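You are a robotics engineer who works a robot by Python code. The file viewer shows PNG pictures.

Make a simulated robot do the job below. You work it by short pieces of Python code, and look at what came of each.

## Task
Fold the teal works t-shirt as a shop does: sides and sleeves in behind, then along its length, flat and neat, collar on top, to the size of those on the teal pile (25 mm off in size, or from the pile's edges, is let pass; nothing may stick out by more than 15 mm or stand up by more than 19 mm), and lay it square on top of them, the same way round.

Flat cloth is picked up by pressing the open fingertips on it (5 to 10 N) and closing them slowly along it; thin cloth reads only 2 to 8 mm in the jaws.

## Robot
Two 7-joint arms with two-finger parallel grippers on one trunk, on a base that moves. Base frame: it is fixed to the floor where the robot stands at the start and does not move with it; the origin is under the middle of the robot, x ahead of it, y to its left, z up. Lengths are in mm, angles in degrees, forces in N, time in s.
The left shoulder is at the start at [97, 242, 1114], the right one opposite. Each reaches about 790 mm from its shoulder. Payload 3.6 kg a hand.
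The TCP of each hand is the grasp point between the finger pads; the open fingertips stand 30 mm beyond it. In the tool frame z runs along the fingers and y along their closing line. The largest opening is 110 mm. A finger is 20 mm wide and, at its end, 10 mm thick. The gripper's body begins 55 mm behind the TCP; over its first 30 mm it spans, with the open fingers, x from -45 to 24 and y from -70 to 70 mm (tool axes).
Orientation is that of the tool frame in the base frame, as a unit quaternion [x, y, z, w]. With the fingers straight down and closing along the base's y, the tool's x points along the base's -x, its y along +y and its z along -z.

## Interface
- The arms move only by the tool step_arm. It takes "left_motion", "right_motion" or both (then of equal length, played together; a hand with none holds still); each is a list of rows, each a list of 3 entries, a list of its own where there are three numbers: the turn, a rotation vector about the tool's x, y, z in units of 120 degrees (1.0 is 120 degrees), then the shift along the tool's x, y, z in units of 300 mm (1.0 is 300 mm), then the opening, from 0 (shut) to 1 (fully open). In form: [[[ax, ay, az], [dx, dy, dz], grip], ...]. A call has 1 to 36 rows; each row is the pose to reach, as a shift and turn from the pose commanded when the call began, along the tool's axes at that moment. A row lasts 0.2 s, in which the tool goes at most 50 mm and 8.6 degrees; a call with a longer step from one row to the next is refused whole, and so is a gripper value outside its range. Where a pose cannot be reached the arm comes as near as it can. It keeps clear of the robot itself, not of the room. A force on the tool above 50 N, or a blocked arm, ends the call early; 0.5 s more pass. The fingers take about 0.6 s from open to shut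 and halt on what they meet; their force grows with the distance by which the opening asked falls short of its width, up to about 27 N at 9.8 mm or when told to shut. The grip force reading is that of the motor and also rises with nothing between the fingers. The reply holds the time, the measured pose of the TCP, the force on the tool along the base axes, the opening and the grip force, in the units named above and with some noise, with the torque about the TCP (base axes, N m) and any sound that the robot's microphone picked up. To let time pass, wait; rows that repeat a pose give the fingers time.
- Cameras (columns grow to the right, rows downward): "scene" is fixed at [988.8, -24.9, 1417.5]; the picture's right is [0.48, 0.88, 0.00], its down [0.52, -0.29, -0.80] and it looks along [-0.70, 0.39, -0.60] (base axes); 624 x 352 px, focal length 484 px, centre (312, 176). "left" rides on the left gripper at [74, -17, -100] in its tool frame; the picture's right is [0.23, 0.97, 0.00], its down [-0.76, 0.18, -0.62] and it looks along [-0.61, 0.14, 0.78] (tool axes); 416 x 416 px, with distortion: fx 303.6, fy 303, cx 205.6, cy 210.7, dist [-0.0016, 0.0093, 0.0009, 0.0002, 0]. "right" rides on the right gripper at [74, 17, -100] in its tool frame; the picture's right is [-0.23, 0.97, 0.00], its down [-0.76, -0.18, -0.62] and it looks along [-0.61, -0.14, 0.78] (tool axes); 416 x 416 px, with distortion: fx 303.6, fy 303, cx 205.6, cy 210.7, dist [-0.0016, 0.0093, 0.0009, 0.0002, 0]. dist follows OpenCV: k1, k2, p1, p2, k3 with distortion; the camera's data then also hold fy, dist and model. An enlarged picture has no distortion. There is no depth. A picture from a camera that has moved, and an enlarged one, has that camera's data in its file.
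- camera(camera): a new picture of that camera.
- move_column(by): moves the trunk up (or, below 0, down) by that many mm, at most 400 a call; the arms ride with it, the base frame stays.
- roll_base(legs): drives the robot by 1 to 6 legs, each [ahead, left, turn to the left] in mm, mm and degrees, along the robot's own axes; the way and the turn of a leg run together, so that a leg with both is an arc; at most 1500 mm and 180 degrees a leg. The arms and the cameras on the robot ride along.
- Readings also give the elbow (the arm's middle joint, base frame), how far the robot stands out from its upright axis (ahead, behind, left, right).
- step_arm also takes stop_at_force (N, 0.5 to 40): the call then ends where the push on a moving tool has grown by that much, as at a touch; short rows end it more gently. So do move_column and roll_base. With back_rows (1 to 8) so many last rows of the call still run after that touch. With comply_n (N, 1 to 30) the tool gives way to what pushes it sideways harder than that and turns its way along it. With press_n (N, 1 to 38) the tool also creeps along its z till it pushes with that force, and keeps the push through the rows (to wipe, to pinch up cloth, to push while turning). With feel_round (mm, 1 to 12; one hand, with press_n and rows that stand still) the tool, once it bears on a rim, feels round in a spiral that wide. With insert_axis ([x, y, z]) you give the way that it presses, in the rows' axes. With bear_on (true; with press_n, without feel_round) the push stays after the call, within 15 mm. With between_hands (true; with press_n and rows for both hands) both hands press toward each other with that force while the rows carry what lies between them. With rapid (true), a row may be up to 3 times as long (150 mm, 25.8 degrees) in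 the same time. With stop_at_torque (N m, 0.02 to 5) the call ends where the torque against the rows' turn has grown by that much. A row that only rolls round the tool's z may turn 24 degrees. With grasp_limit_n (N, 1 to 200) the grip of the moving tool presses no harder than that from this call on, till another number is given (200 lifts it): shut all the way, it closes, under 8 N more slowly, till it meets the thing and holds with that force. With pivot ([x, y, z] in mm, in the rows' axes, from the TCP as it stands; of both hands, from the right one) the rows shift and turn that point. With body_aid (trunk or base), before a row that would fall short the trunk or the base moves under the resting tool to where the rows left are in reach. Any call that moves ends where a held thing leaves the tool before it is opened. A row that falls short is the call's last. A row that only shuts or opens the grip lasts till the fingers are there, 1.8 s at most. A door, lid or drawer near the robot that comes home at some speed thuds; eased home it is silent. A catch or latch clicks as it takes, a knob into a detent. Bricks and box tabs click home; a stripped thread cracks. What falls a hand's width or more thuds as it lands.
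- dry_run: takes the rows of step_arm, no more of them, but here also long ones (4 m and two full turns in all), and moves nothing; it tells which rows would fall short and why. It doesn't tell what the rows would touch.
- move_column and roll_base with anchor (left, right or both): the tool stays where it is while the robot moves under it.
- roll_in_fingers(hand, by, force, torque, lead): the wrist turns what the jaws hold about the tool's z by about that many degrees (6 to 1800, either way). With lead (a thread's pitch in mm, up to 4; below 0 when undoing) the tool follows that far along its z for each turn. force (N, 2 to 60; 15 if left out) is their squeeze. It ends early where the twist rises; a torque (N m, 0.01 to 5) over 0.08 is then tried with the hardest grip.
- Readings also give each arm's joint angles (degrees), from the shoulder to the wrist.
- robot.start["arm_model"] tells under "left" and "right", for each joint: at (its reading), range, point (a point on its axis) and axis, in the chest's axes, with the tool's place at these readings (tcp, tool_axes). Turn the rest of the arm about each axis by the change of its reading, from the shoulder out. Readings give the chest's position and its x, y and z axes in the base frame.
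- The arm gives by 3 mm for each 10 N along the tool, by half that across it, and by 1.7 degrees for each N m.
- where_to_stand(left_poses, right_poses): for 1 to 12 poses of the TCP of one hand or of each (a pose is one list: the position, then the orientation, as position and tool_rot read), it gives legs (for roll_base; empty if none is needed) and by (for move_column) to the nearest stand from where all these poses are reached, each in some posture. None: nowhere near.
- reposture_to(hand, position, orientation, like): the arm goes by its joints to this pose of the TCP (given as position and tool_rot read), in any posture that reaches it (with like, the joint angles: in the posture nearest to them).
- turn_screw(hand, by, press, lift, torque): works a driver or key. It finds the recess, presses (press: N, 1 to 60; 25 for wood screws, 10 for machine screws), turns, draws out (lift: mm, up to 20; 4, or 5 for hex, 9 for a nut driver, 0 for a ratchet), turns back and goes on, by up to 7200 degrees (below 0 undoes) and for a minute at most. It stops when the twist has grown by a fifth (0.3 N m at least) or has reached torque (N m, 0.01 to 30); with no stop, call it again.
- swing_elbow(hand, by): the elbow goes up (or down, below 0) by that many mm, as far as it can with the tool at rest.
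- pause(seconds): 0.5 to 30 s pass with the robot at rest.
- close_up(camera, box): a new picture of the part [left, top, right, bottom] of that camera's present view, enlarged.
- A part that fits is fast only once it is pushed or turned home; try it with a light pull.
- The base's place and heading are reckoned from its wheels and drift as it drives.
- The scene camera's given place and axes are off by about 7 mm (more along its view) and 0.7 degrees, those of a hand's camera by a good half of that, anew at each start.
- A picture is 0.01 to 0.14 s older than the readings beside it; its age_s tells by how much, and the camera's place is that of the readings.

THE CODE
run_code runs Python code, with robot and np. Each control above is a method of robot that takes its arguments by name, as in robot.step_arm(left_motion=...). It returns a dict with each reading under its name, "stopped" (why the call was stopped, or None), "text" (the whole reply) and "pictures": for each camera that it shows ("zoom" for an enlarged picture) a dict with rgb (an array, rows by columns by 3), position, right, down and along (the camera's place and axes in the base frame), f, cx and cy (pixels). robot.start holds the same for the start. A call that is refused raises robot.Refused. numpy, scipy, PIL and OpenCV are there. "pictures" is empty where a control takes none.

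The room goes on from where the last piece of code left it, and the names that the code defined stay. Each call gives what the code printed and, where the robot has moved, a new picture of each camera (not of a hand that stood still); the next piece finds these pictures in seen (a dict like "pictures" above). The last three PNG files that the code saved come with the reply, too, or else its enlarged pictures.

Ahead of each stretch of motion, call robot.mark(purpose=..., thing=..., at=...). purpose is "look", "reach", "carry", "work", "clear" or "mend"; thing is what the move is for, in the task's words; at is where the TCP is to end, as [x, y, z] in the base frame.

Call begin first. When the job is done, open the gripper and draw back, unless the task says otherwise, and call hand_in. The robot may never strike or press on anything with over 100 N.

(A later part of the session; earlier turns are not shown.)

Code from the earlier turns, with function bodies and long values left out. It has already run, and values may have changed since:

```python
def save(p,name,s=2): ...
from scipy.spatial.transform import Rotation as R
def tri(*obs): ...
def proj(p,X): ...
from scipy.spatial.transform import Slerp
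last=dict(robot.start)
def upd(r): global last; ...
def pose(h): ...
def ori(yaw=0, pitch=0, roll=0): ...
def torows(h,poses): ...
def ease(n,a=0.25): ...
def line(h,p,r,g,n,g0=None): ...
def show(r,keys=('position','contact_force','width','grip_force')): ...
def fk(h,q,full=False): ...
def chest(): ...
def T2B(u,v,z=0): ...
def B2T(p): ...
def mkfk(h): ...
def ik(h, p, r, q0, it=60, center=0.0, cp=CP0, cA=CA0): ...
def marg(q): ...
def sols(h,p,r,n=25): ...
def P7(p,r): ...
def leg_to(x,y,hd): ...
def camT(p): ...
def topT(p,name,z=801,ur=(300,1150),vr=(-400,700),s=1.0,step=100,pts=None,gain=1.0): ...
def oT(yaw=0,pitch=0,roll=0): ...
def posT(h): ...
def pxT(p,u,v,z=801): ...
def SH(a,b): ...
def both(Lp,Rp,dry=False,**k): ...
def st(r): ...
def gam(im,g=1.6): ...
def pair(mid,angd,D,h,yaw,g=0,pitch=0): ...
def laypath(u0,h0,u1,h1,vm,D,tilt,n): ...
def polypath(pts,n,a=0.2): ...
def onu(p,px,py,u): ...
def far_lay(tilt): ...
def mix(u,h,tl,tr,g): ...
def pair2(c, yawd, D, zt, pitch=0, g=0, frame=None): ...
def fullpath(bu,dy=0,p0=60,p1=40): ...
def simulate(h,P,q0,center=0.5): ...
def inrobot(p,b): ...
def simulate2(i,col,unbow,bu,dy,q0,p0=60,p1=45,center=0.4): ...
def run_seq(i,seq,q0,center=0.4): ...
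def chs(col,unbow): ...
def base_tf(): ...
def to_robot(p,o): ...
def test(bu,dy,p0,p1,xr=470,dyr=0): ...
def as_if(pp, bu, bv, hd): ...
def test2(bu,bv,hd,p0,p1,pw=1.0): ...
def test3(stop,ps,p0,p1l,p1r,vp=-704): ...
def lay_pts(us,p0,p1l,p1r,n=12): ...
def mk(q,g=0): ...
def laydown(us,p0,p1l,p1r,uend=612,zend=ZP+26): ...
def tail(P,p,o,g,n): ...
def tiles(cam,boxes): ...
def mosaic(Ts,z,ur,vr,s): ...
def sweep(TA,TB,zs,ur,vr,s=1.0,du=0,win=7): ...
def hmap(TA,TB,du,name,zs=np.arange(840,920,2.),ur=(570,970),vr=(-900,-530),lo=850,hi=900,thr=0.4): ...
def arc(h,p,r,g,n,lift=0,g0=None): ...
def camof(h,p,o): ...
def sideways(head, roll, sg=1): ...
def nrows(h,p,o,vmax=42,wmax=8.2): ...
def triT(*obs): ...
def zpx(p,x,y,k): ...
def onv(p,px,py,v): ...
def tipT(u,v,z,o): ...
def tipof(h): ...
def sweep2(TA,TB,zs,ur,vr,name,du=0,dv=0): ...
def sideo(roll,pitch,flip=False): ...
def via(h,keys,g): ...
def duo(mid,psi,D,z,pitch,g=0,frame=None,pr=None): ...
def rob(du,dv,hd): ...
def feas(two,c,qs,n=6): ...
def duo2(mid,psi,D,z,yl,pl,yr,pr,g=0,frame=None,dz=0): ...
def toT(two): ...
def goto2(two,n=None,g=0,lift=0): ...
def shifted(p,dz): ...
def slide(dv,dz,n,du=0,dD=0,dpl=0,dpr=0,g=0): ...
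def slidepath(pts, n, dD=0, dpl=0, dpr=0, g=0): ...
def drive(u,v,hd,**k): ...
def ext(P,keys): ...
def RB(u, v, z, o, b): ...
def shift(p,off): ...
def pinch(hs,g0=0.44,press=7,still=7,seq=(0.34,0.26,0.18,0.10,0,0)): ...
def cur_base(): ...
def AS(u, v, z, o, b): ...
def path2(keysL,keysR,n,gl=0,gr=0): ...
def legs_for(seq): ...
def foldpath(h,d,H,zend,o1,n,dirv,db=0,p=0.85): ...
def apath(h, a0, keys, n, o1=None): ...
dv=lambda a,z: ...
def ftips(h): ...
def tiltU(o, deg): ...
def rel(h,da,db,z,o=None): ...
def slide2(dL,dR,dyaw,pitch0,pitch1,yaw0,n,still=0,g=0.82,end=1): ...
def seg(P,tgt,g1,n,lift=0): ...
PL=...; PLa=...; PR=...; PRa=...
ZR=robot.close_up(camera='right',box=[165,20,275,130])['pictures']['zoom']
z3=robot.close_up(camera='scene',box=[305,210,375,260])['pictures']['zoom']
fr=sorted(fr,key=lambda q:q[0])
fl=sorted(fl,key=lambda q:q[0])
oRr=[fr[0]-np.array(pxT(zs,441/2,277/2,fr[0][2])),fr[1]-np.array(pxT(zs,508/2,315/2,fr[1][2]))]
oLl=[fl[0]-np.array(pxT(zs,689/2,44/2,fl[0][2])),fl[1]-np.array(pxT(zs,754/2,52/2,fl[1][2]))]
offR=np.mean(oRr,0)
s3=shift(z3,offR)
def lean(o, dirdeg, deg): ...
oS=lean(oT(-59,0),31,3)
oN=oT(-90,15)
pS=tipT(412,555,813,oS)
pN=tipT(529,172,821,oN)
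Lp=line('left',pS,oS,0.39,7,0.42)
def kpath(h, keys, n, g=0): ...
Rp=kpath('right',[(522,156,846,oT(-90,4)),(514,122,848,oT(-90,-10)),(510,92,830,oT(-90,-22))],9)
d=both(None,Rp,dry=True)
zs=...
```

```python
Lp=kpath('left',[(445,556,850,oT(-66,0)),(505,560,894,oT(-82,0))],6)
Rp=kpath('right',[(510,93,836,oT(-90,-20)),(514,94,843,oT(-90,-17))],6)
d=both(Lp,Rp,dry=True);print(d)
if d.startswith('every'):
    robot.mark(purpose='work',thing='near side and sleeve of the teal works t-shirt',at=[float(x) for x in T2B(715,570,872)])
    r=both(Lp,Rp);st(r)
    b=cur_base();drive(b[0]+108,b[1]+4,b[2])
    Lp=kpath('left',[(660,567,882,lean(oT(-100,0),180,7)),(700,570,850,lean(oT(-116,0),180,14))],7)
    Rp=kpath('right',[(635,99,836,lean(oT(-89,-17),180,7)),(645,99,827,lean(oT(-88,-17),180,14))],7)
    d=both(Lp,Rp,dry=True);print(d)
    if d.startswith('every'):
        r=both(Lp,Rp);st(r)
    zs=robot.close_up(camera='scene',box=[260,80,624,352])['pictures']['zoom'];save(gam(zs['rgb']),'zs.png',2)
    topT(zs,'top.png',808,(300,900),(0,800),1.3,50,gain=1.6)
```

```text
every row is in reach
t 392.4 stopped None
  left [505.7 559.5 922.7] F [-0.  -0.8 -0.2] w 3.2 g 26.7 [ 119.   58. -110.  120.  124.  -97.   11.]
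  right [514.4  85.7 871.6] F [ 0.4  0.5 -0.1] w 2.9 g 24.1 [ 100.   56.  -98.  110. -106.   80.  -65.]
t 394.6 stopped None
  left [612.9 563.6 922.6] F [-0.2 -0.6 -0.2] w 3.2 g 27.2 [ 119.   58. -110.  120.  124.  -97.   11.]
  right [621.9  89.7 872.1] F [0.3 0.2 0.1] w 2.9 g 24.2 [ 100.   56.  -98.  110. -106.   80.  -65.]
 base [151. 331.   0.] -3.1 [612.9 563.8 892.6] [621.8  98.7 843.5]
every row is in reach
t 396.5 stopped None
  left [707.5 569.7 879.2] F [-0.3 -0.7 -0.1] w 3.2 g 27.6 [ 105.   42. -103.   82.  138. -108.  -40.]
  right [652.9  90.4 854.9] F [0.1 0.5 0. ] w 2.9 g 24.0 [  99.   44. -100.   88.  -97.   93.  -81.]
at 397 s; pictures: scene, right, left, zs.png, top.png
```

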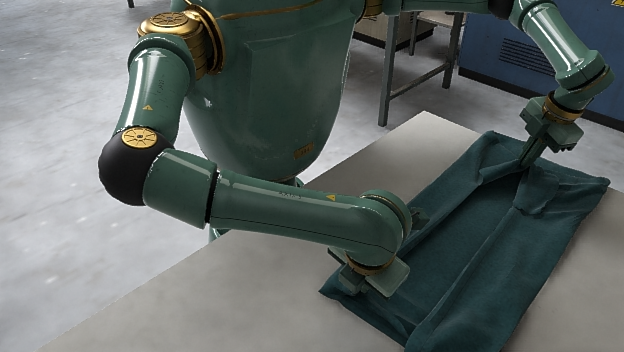

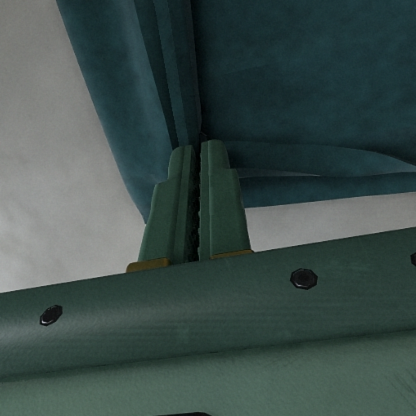

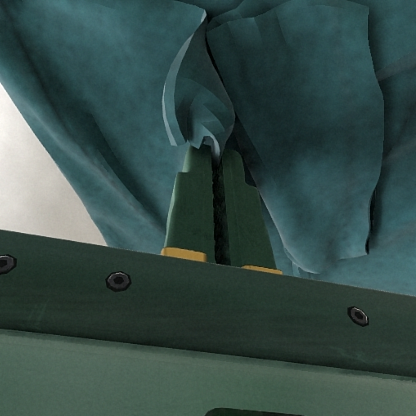

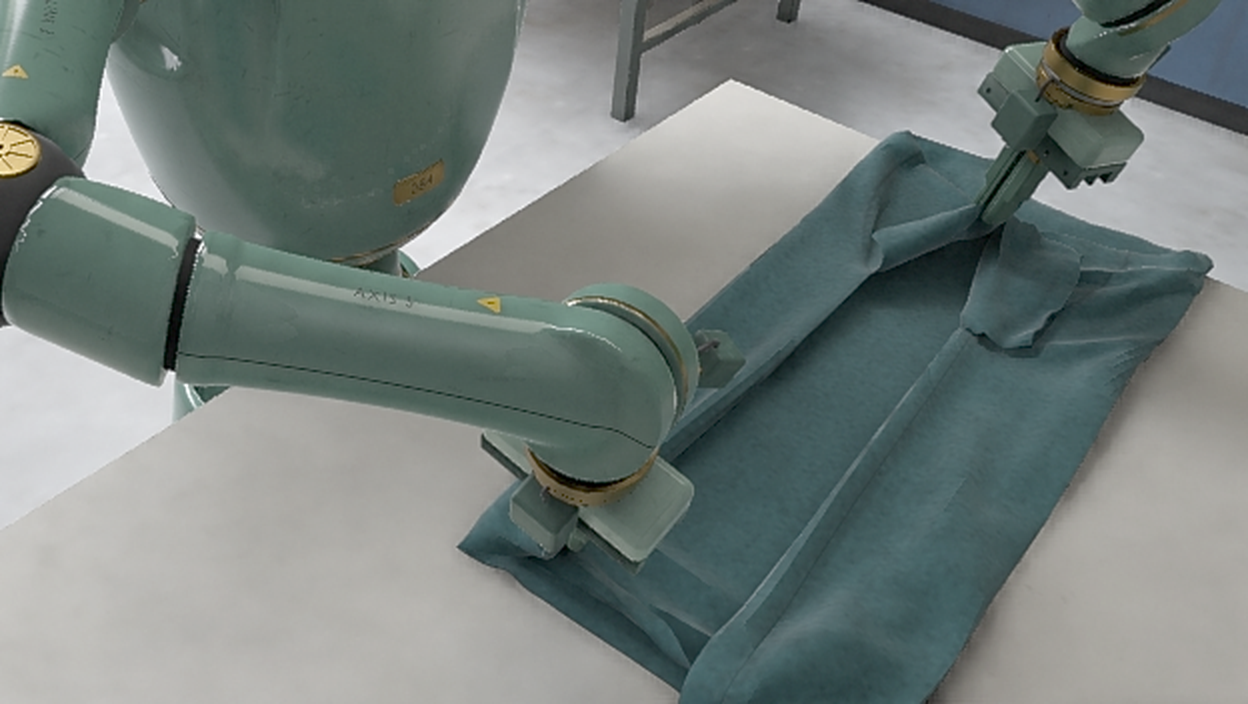

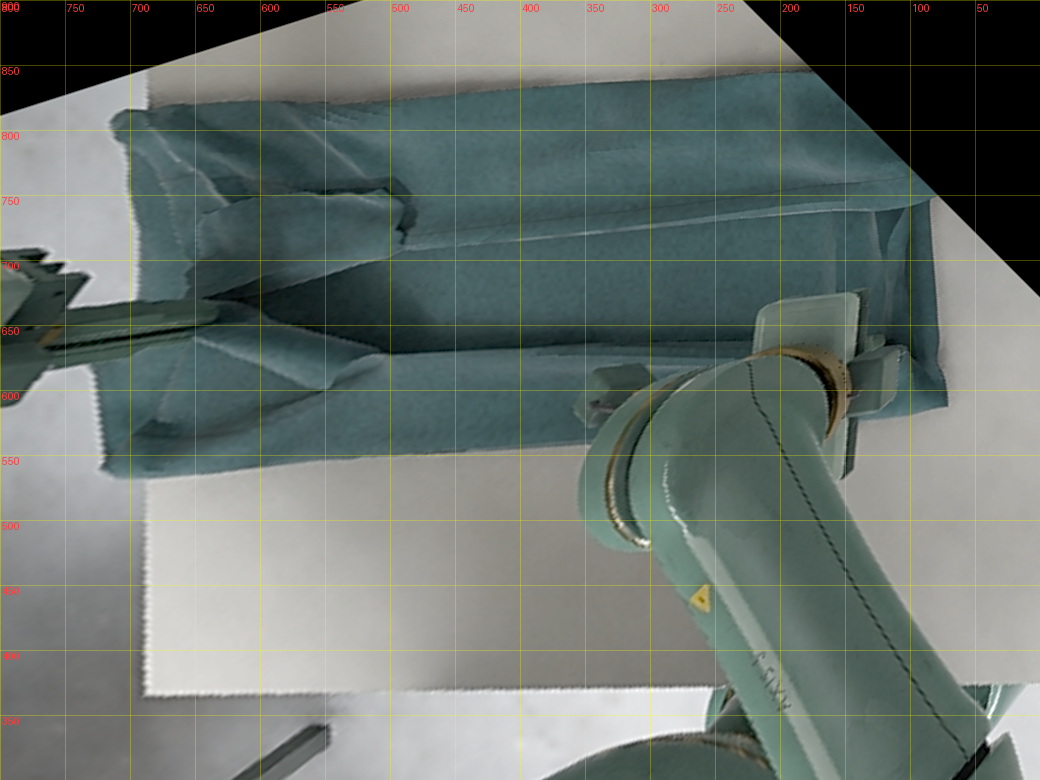

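```python
for ln in (26,22,18,14):
    Lp=kpath('left',[(738,571,834,lean(oT(-118,0),180,ln))],5)
    Rp=kpath('right',[(651,98,814,lean(oT(-88,-17),180,20))],5)
    d=both(Lp,Rp,dry=True);print(ln,d[:100])
    if d.startswith('every'):break
if d.startswith('every'):
    r=both(Lp,Rp);st(r)
    zs=robot.close_up(camera='scene',box=[260,80,624,352])['pictures']['zoom'];save(gam(zs['rgb']),'zs.png',2)
    topT(zs,'top.png',812,(300,900),(0,800),1.3,50,gain=1.6)
```

```text
26 every row is in reach
t 398.3 stopped None
  left [751.4 570.5 860.8] F [-0.4 -1.   0.1] w 3.2 g 27.0 [ 100.   24. -104.   44.  154. -127.  -51.]
  right [661.1  89.2 840.4] F [0.3 0.5 0.6] w 2.9 g 24.6 [  98.   39. -102.   78.  -94.   98.  -88.]
at 399 s; pictures: scene, right, left, zs.png, top.png
```

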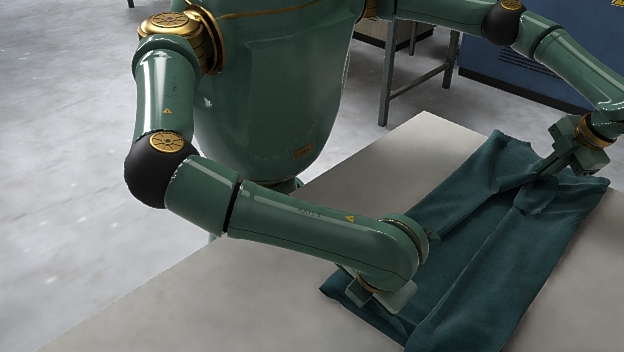

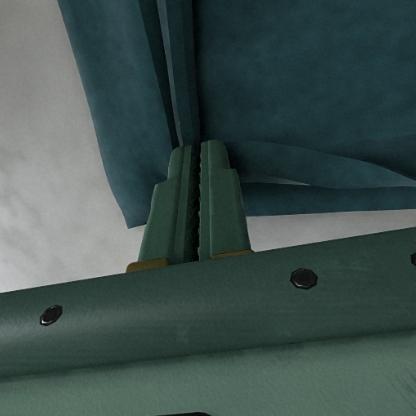

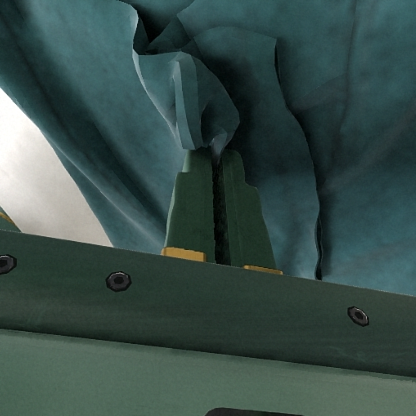

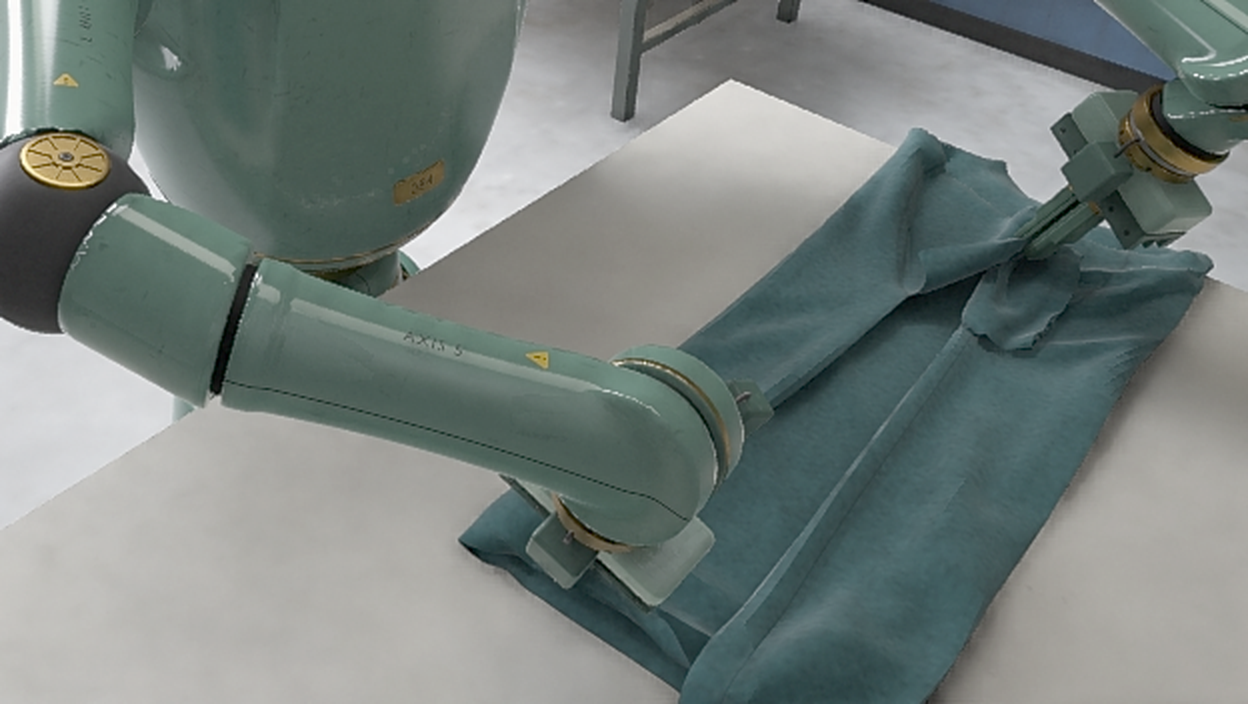

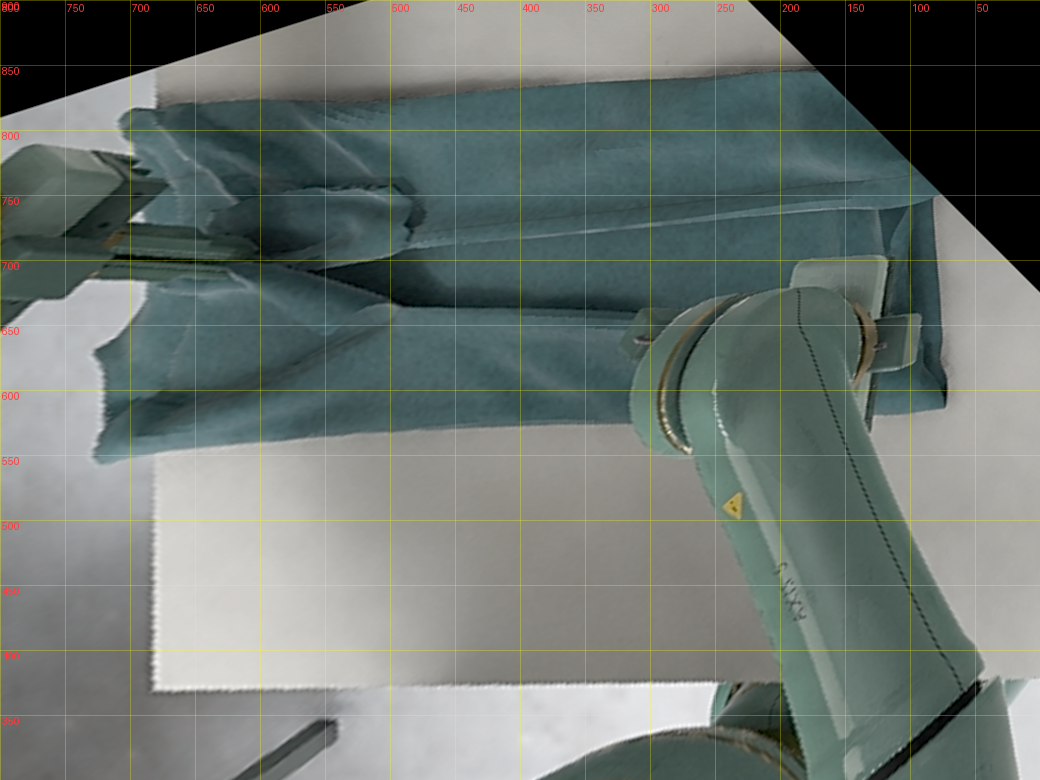

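```python
oA=lambda ln:lean(oT(-118,0),180,ln);oB=lambda ln,p=-17:lean(oT(-88,p),180,ln)
Lk=[(738,571,833,24,0.15),(742,570,831,20,0.27),(757,566,828,13,0.27),(775,560,826,6,0.27),(790,556,830,0,0.27),(797,554,858,-5,0.33),(797,550,895,-11,0.42),(790,548,925,-16,0.42)]
Rk=[(651,98,815,18,0.15),(655,97,816,14,0.27),(670,95,813,8,0.27),(686,92,812,3,0.27),(698,90,818,0,0.27),(703,90,848,0,0.33),(700,92,885,0,0.42),(695,95,915,0,0.42)]
Lp=[(tipT(k[0],k[1],k[2],oA(k[3])),oA(k[3]),k[4]) for k in Lk]
Rp=[(tipT(k[0],k[1],k[2],oB(k[3],-17+max(0,i-3)*4)),oB(k[3],-17+max(0,i-3)*4),k[4]) for i,k in enumerate(Rk)]
d=both(Lp,Rp,dry=True);print(d)
if d.startswith('every'):
    robot.mark(purpose='clear',thing='near side and sleeve of the teal works t-shirt',at=[float(x) for x in Lp[-1][0]])
    r=both(Lp,Rp);st(r)
    zs=robot.close_up(camera='scene',box=[260,80,624,352])['pictures']['zoom'];save(gam(zs['rgb']),'zs.png',2)
    topT(zs,'top.png',812,(300,900),(0,800),1.3,50,gain=1.6)
    z2=robot.close_up(camera='scene',box=[455,115,615,235])['pictures']['zoom'];save(gam(z2['rgb']),'z2.png',2)
```

```text
every row is in reach
t 401.6 stopped None
  left [782.6 548.6 953.3] F [-0.1 -0.6  0.2] w 46.4 g 0.0 [109.  44. -96.  89. 111. -94. -40.]
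  right [694.5  94.7 945. ] F [ 0.1  0.2 -0.2] w 45.7 g 0.0 [ 115.   38. -104.   92. -111.  100.  -74.]
at 402 s; pictures: scene, right, left, zs.png, top.png, z2.png
```

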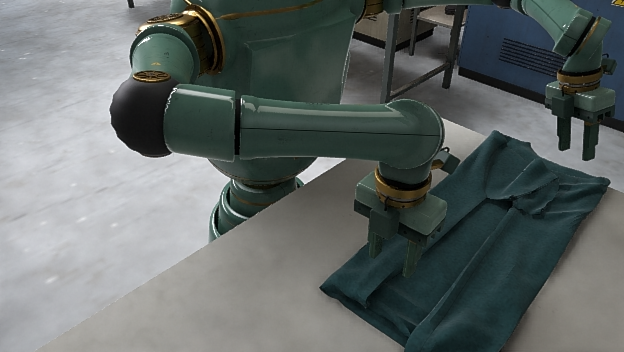

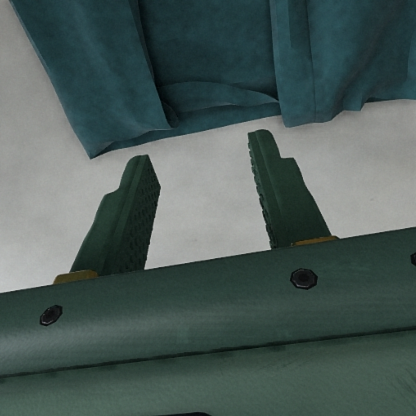

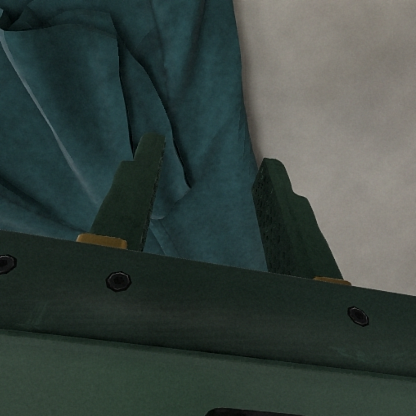

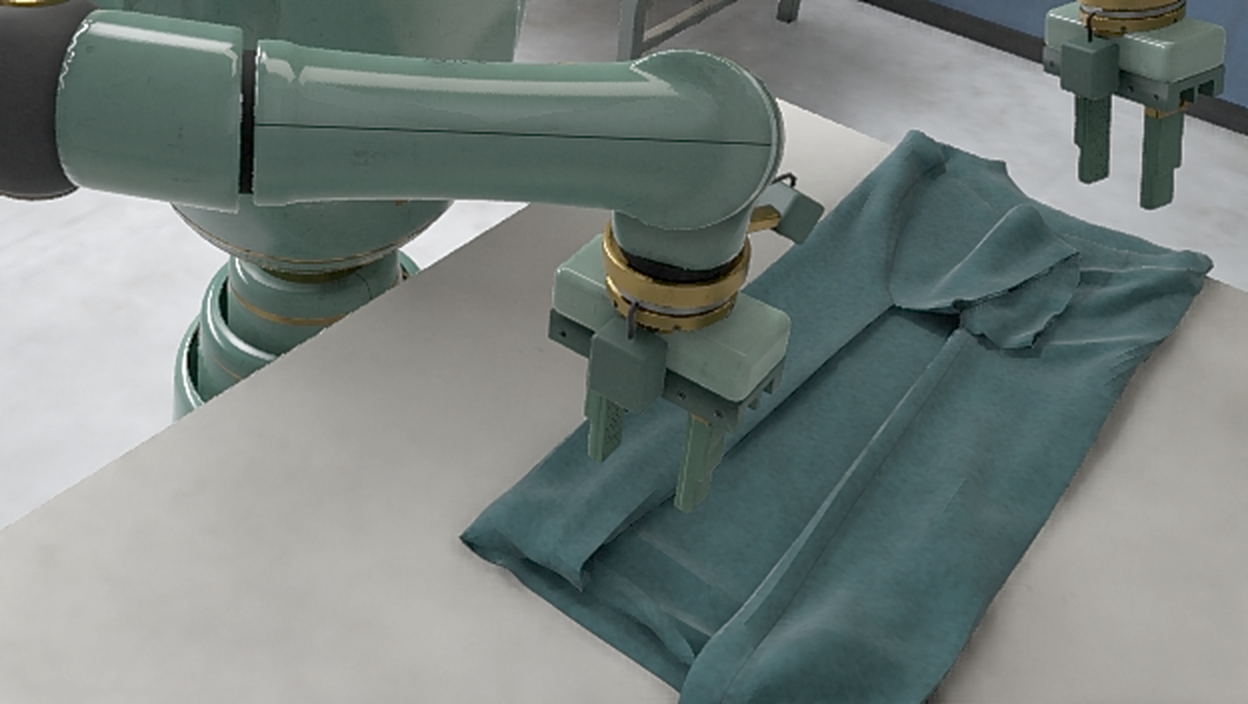

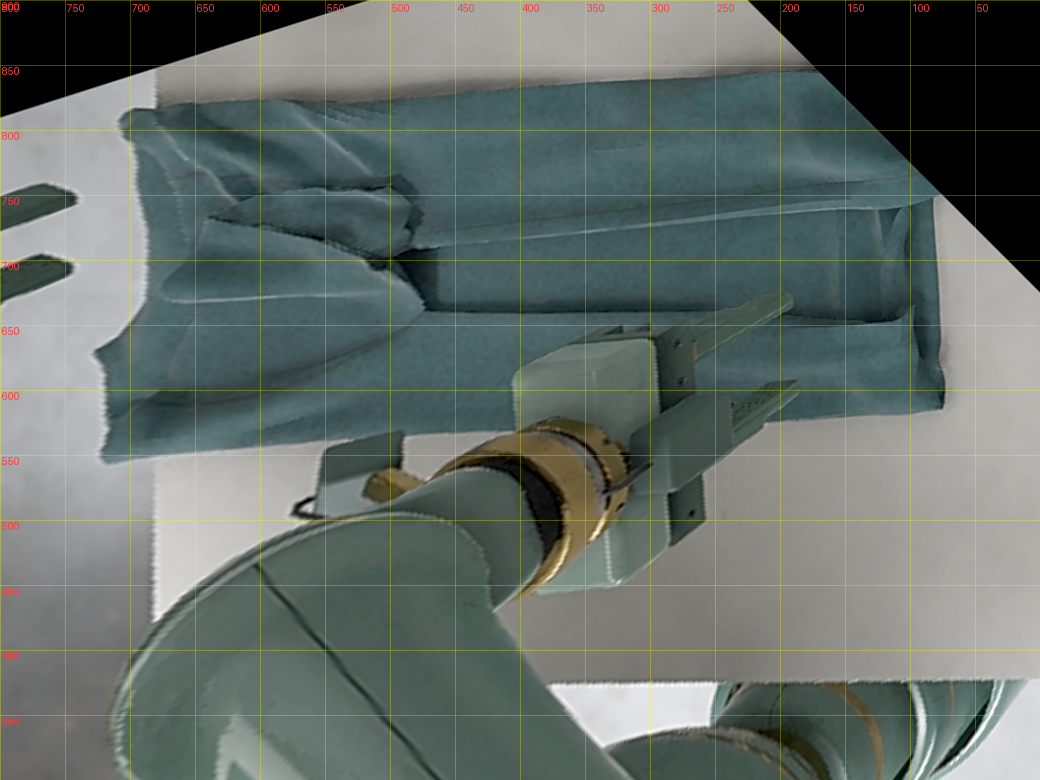

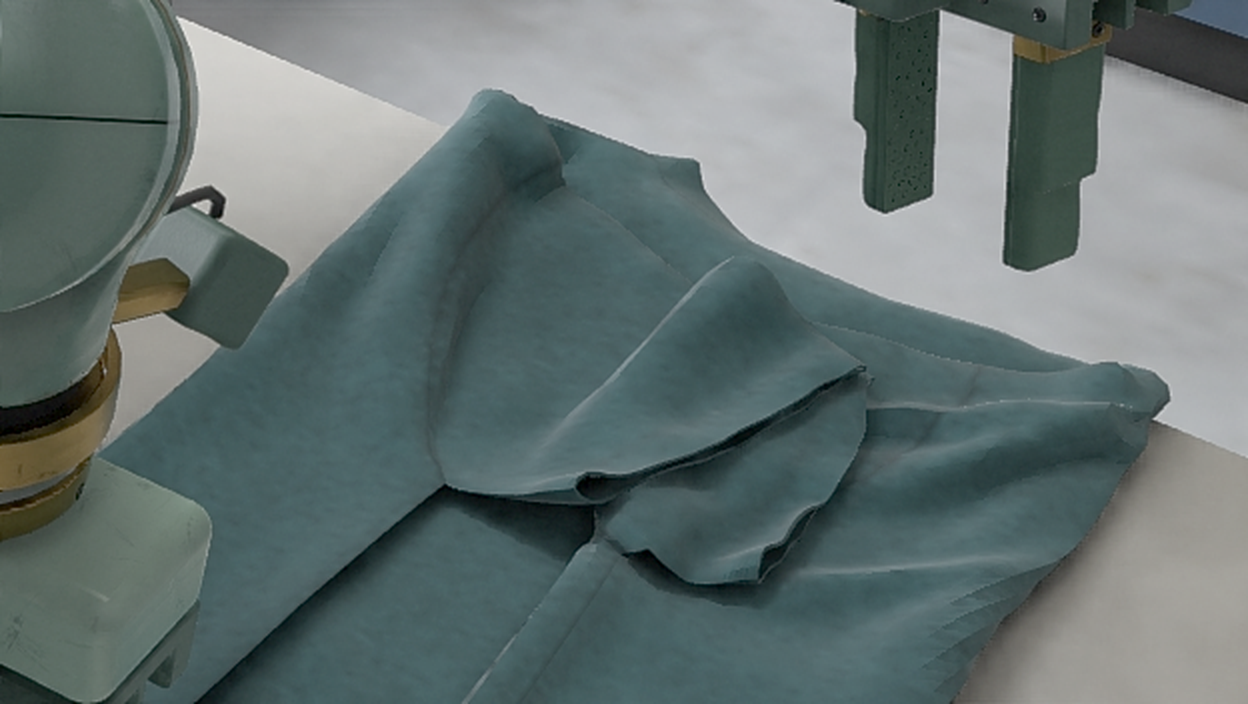

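```python
fl=sorted(ftips('left'),key=lambda q:q[0]);print(fl)
oLl=[fl[0]-np.array(pxT(z2,900/2,200/2,fl[0][2])),fl[1]-np.array(pxT(z2,1042/2,258/2,fl[1][2]))];print(oLl);offL=np.mean(oLl,0)
PL=seen['left'];PR=seen['right'];s2=shift(z2,offL)
ZL=robot.close_up(camera='left',box=[0,0,260,260])['pictures']['zoom'];save(gam(ZL['rgb']),'zl.png',2)
PS=seen['scene']
print('blue machine',pxT(PS,460,75,0),pxT(PS,624,130,0),'bench leg',pxT(PS,383,126,0),pxT(PS,446,88,0))
print('hem near corner',pxT(PR,91,158,806),'hem mid',pxT(PR,230,127,805),'hem far',pxT(PR,415,99,806),'near fold',pxT(PR,10,2,812),'near flap edge',pxT(PR,170,127,812),'far flap corner',pxT(PR,286,126,815))
print('far fold',pxT(PL,234,2,812),pxT(PL,250,150,812))
```

```text
[array([766.8, 561.7, 917.6]), array([814.8, 535.4, 931.2])]
[array([ 25.4, -10.2,   0. ]), array([ 24.7, -11.3,   0. ])]
blue machine [-510.9 2584.     0. ] [ 527.3 2601.     0. ] bench leg [-459.3 1676.3    0. ] [-470.1 2346.1    0. ]
hem near corner [584.9  61.5 806. ] hem mid [709.6  65.9 805. ] hem far [854.3  61.4 806. ] near fold [584.1 177.6 812. ] near flap edge [662.1  78.1 812. ] far flap corner [753.3  62.5 815. ]
far fold [856.1 598.1 812. ] [847.8 483.7 812. ]
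at 402 s; pictures: zl.png
```

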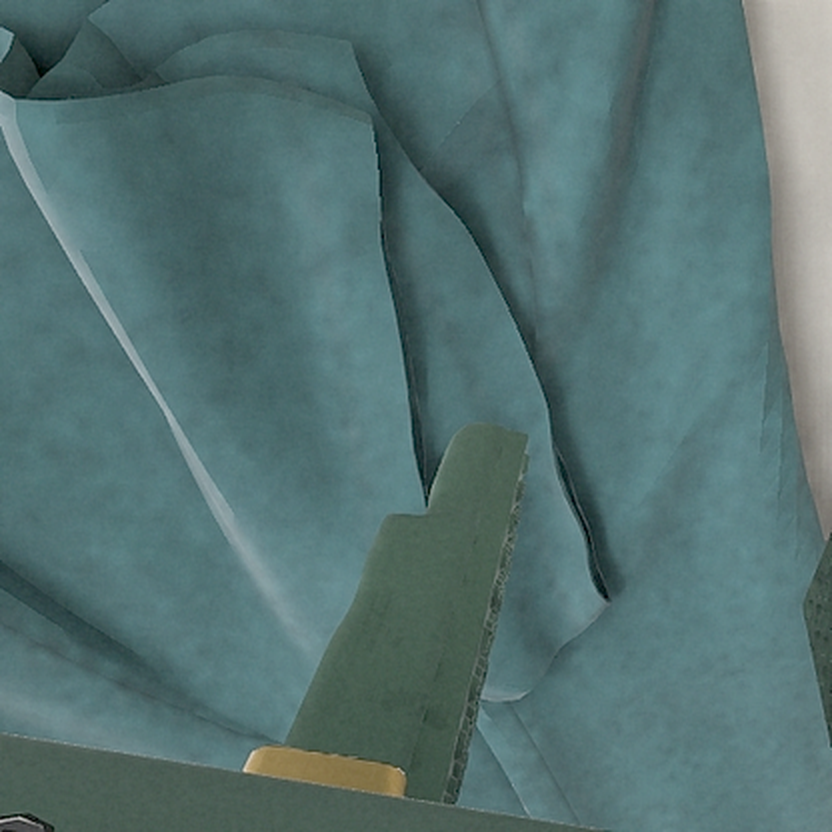

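```python
for nm,a,b in [('hump',(740,258),(2,97)),('near tip',(865,370),(372,122)),('far tip',(872,380),(353,43)),('far cuff low',(760,581),(610,600))]:
    print(nm,triT((s2,a[0]/2,a[1]/2),(ZL,b[0]/2,b[1]/2)))
print('near corner',pxT(s2,490/2,92/2,825),pxT(s2,490/2,92/2,835),'table end',pxT(s2,445/2,126/2,801),pxT(s2,1160/2,422/2,801),'far corner',pxT(s2,1168/2,395/2,815))
```

```text
hump (array([710.8, 623.2, 836.3]), [2.2, 2.2])
near tip (array([768.4, 601.2, 828.6]), [2.7, 2.7])
far tip (array([769.7, 613.6, 818. ]), [3.5, 3.5])
far cuff low (array([785.6, 475.1, 822.5]), [1.3, 1.3])
near corner [580.9 685.  825. ] [587.4 668.2 835. ] table end [565.3 687.6 801. ] [842.8 686.5 801. ] far corner [842.1 682.1 815. ]
at 402 s; pictures: none, as the robot has not moved
```

```python
oP=oT(0,0)
Lp=kpath('left',[(740,575,895,oT(-60,0)),(708,592,850,oT(-6,0)),(707,592,818,oP)],19,g=0.45)
d=both(Lp,None,dry=True);print(d)
if d.startswith('every'):
    robot.mark(purpose='work',thing='sleeves of the teal works t-shirt',at=[float(x) for x in T2B(707,632,840)])
    r=both(Lp,None);st(r)
    p0,o0=pose('left')
    Lp=[(p0,o0,0.45)]*6+[(p0+T2B(0,40*x,0),o0,0.45) for x in np.clip(ease(6),0,1)];Lp+=[Lp[-1]]
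    r=both(Lp,None,press_n=11);st(r);print(tipof('left'))
    zs=robot.close_up(camera='scene',box=[260,80,624,352])['pictures']['zoom'];save(gam(zs['rgb']),'zs.png',2)
    topT(zs,'top.png',812,(300,900),(0,800),1.3,50,gain=1.6)
```

```text
every row is in reach
Traceback (most recent call last):
  File "code141", line 7, in <module>
    r=both(Lp,None);st(r)
  File "code12", line 8, in both
    return upd(robot.step_arm(**a,**k))
               ~~~~~~~~~~~~~~^^^^^^^^^
Refused: row 4 steps farther than a row can; nothing moved
at 402 s; pictures: scene
```

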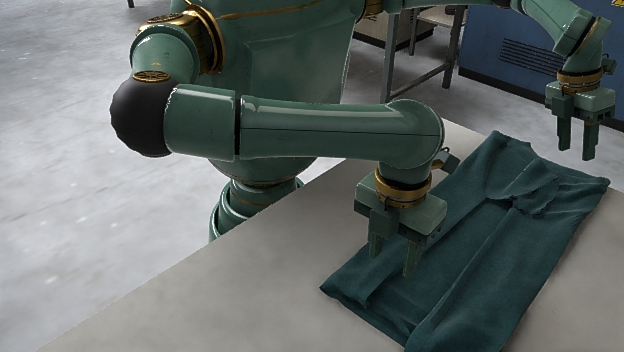

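```python
from scipy.interpolate import PchipInterpolator
def dense(h,keys,N=200):
    p0,o0=pose(h);t0=np.array(B2T(p0+o0.apply([0,0,30])))
    if keys is None: return np.tile(p0,(N,1)),R.concatenate([o0]*N),None
    g0=keys[0][5] if len(keys[0])>5 else keys[0][4]
    pts=np.array([t0]+[k[:3] for k in keys],float);ts=np.linspace(0,1,len(pts));s=np.linspace(0,1,N)
    pp=PchipInterpolator(ts,pts)(s);oo=Slerp(ts,R.concatenate([o0]+[k[3] for k in keys]))(s)
    gg=np.interp(s,ts,[g0]+[k[4] for k in keys])
    return np.array([tipT(*pp[i],oo[i]) for i in range(N)]),oo,gg
def plan(kL,kR,vmax=40,wmax=8.0,nmin=3):
    # keys: (u,v,z,orientation,grip[,grip at start]) of the fingertips, same count for both hands
    D=[dense('left',kL),dense('right',kR)]
    c=np.max([np.maximum(np.linalg.norm(np.diff(p,axis=0),axis=1)/vmax,np.degrees((o[:-1].inv()*o[1:]).magnitude())/wmax) for p,o,g in D],axis=0)+1e-9
    C=np.concatenate([[0],np.cumsum(c)]);n=max(nmin,int(np.ceil(C[-1]))+2)
    w=np.ones(n);w[0]=0.45;w[-1]=0.35
    if n>4:w[1]=0.8;w[-2]=0.7
    q=np.cumsum(w)/w.sum()*C[-1];x=np.clip(np.interp(q,C,np.arange(len(C))),0,len(C)-1);out=[]
    for p,o,g in D:
        if g is None: out.append(None);continue
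        oo=Slerp(np.arange(len(C)),o)(x)
        out.append([(np.array([np.interp(xx,np.arange(len(C)),p[:,j]) for j in range(3)]),oo[i],float(np.interp(xx,np.arange(len(C)),g))) for i,xx in enumerate(x)])
    return out
Lp,_=plan([(740,575,895,oT(-60,0),0.45),(708,592,855,oT(-4,0),0.45),(707,592,818,oP,0.45)],None)
d=both(Lp,None,dry=True);print(len(Lp),d)
if d.startswith('every'):
    robot.mark(purpose='work',thing='sleeves of the teal works t-shirt',at=[float(x) for x in T2B(707,632,840)])
    r=both(Lp,None);st(r)
    p0,o0=pose('left')
    Lp=[(p0,o0,0.45)]*6+[(p0+T2B(0,40*x,0),o0,0.45) for x in np.clip(ease(6),0,1)];Lp+=[Lp[-1]]
    r=both(Lp,None,press_n=11);st(r);print(tipof('left'))
    zs=robot.close_up(camera='scene',box=[260,80,624,352])['pictures']['zoom'];save(gam(zs['rgb']),'zs.png',2)
    topT(zs,'top.png',812,(300,900),(0,800),1.3,50,gain=1.6)
```

```text
18 every row is in reach
t 406.2 stopped None
  left [706.6 592.1 848.5] F [-0.4 -0.6  0.4] w 49.3 g 0.4 [ 114.   48. -120.   94.  120.  -81.   69.]
  right [694.4  94.7 945. ] F [0.2 0.  0. ] w 45.7 g 0.1 [ 115.   38. -104.   92. -111.  100.  -74.]
t 409.2 stopped None
  left [706.6 629.8 838.6] F [-0.  -4.4 11.3] w 49.3 g 0.0 [ 112.   53. -119.   92.  118.  -80.   64.]
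  right [693.6  93.8 945.3] F [ 0.3  0.  -0.1] w 45.7 g 0.0 [ 115.   38. -104.   92. -111.  100.  -74.]
[706.7 629.7 808.6]
at 409 s; pictures: scene, left, zs.png, top.png
```

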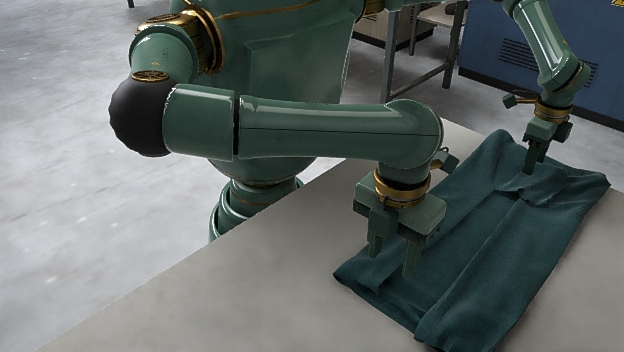

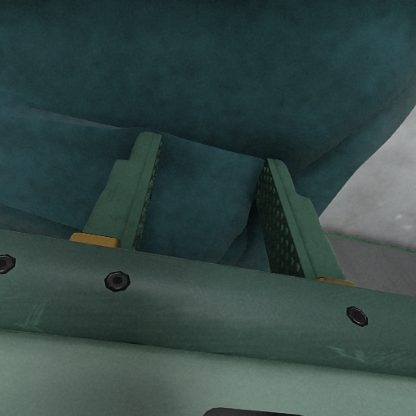

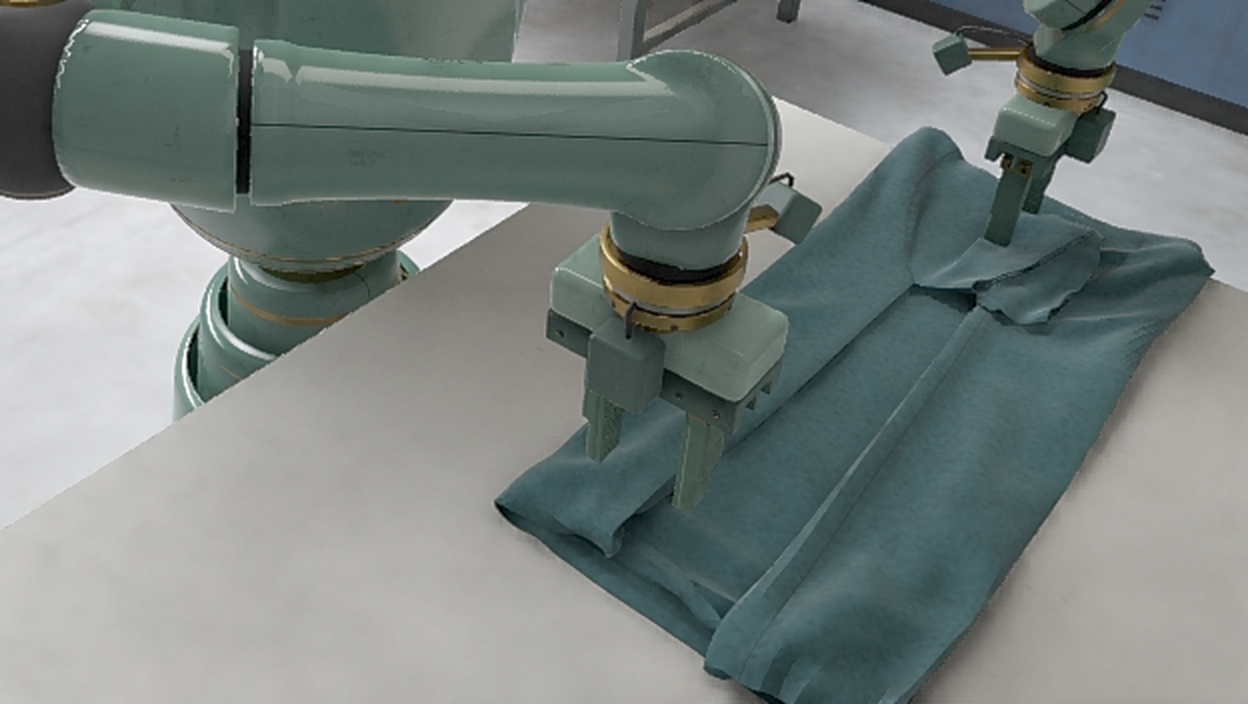

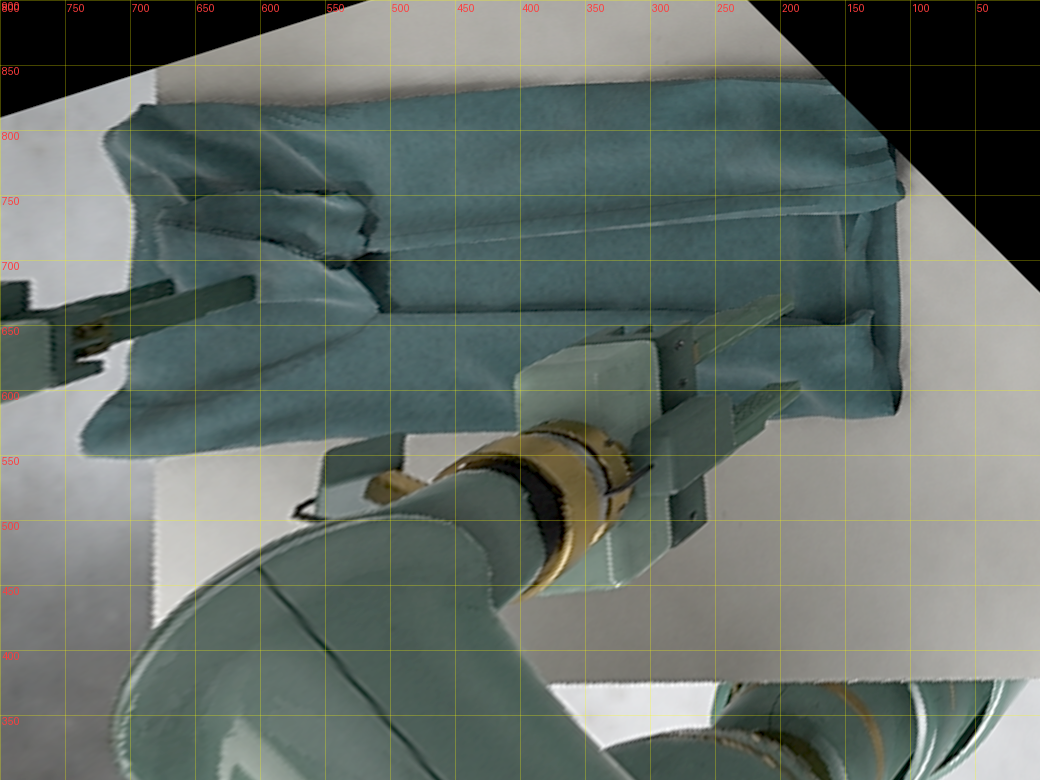

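```python
def chk(h,u,v,z,o,b,q0=None):
    p=tipT(u,v,z,o);t=B2T(p);pp,oo=RB(t[0],t[1],t[2],o,b)
    q0=np.array(last[h+'_joint angles']) if q0 is None else q0
    q,e,el=ik(h,pp,oo,q0);return q,e
for hd in (25,32,40):
  for bu in (100,):
    print('hd',hd)
    for vr in (-150,-100,-50,0,100,200,230,260,290):
        b=(bu,0,hd);s=''
        for h,u,pt in (('left',612,18),('right',812,28)):
            q,e=chk(h,u,vr,810,oT(0,pt),b);s+=f' {h[0]} e{e:5.1f} j4 {q[3]:4.0f} m{marg(q):4.0f}'
        print('  ',vr,s)
```

```text
hd 25
   -150  l e271.7 j4   54 m   0 r e  0.0 j4   99 m  25
   -100  l e215.3 j4   59 m   0 r e  0.1 j4   97 m  26
   -50  l e 87.0 j4   60 m   0 r e  0.0 j4   94 m  27
   0  l e  0.0 j4   66 m   0 r e  0.0 j4   89 m  28
   100  l e  0.1 j4   81 m  15 r e  0.0 j4   74 m  30
   200  l e  0.0 j4   88 m  30 r e  0.0 j4   46 m  26
   230  l e  0.0 j4   89 m  34 r e  0.2 j4   29 m  17
   260  l e  0.2 j4   89 m  35 r e 71.6 j4    2 m   0
   290  l e  0.1 j4   89 m  35 r e 84.6 j4   45 m   3
hd 32
   -150  l e500.6 j4   84 m   0 r e  0.2 j4  105 m  21
   -100  l e400.4 j4   57 m   0 r e  0.0 j4  104 m  22
   -50  l e171.4 j4   60 m   0 r e  0.1 j4  101 m  24
   0  l e301.6 j4   70 m   0 r e  0.0 j4   97 m  25
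   100  l e  0.1 j4   71 m   6 r e  0.0 j4   84 m  28
   200  l e  0.0 j4   78 m  20 r e  0.0 j4   62 m  31
   230  l e  0.0 j4   79 m  24 r e  0.1 j4   52 m  32
   260  l e  0.2 j4   79 m  28 r e  0.0 j4   39 m  26
   290  l e  0.0 j4   79 m  31 r e 23.5 j4    2 m   0
hd 40
   -150  l e444.8 j4   60 m   0 r e  0.1 j4  109 m  18
   -100  l e521.0 j4   60 m   0 r e  0.0 j4  109 m  18
   -50  l e243.6 j4   63 m   0 r e  0.0 j4  108 m  20
   0  l e302.6 j4   59 m   0 r e  0.0 j4  105 m  21
   100  l e 53.4 j4   61 m   0 r e  0.0 j4   94 m  25
   200  l e  0.1 j4   66 m   8 r e  0.0 j4   75 m  29
   230  l e  0.0 j4   66 m  12 r e  0.0 j4   68 m  30
   260  l e  0.0 j4   66 m  15 r e  0.0 j4   59 m  31
   290  l e  0.1 j4   66 m  18 r e  0.0 j4   48 m  32
at 409 s; pictures: none, as the robot has not moved
```

```python
bC=(102,112,25)
oCL=oT(0,18);oCR=oT(0,27)
def K(u,v,z,o,g,b=None):
    if b is None: return (u,v,z,o,g)
    p,oo=AS(u,v,z,o,b);t=B2T(p);return (t[0],t[1],z,oo,g)
kl=K(600,132,905,oCL,0.44,bC);kr=K(790,132,905,oCR,0.44,bC);print(kl[:3],kr[:3])
Lp,Rp=plan([(700,615,870,oT(-2,2),0.45),(650,400,925,oT(-14,10),0.45),kl],[(720,70,920,oT(-72,6),0.42),(750,30,920,oT(-45,20),0.43),kr])
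d=both(Lp,Rp,dry=True);print(len(Lp),d)
if d.startswith('every'):
    robot.mark(purpose='reach',thing='hem corners of the teal works t-shirt',at=[float(x) for x in T2B(600,132,935)])
    r=both(Lp,Rp);st(r)
    drive(*bC)
    PL=robot.camera(camera='left')['pictures']['left'];PR=robot.camera(camera='right')['pictures']['right']
    save(np.hstack([gam(PL['rgb']),gam(PR['rgb'])]),'h.png',2)
    z2=robot.close_up(camera='scene',box=[455,115,615,235])['pictures']['zoom'];save(gam(z2['rgb']),'z2.png',2)
```

```text
(np.float64(599.719641595407), np.float64(113.67012390639528), 905) (np.float64(767.323746138764), np.float64(24.177866474707372), 905)
18 every row is in reach
t 413.5 stopped None
  left [591.8 119.3 927.7] F [-0.  -0.5  0. ] w 49.3 g 0.1 [ 118.  -18. -106.   79.  114.  -80.   95.]
  right [755.7  31.6 931.3] F [ 0.1 -0.1  0.2] w 49.0 g 0.1 [ 120.   40. -117.   96. -129.   82. -118.]
t 415.4 stopped None
  left [586.5 136.5 928. ] F [ 0.1 -0.3  0.3] w 49.3 g 0.0 [ 118.  -17. -106.   79.  114.  -80.   95.]
  right [772.6 138.5 931.3] F [ 0.1 -0.1 -0.1] w 49.0 g 0.1 [ 120.   40. -117.   96. -129.   82. -118.]
 base [102. 107.   0.] 25.8 [595.7 136.6 899.5] [786.2 138.6 904.5]
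at 415 s; pictures: scene, right, left, h.png, z2.png
```

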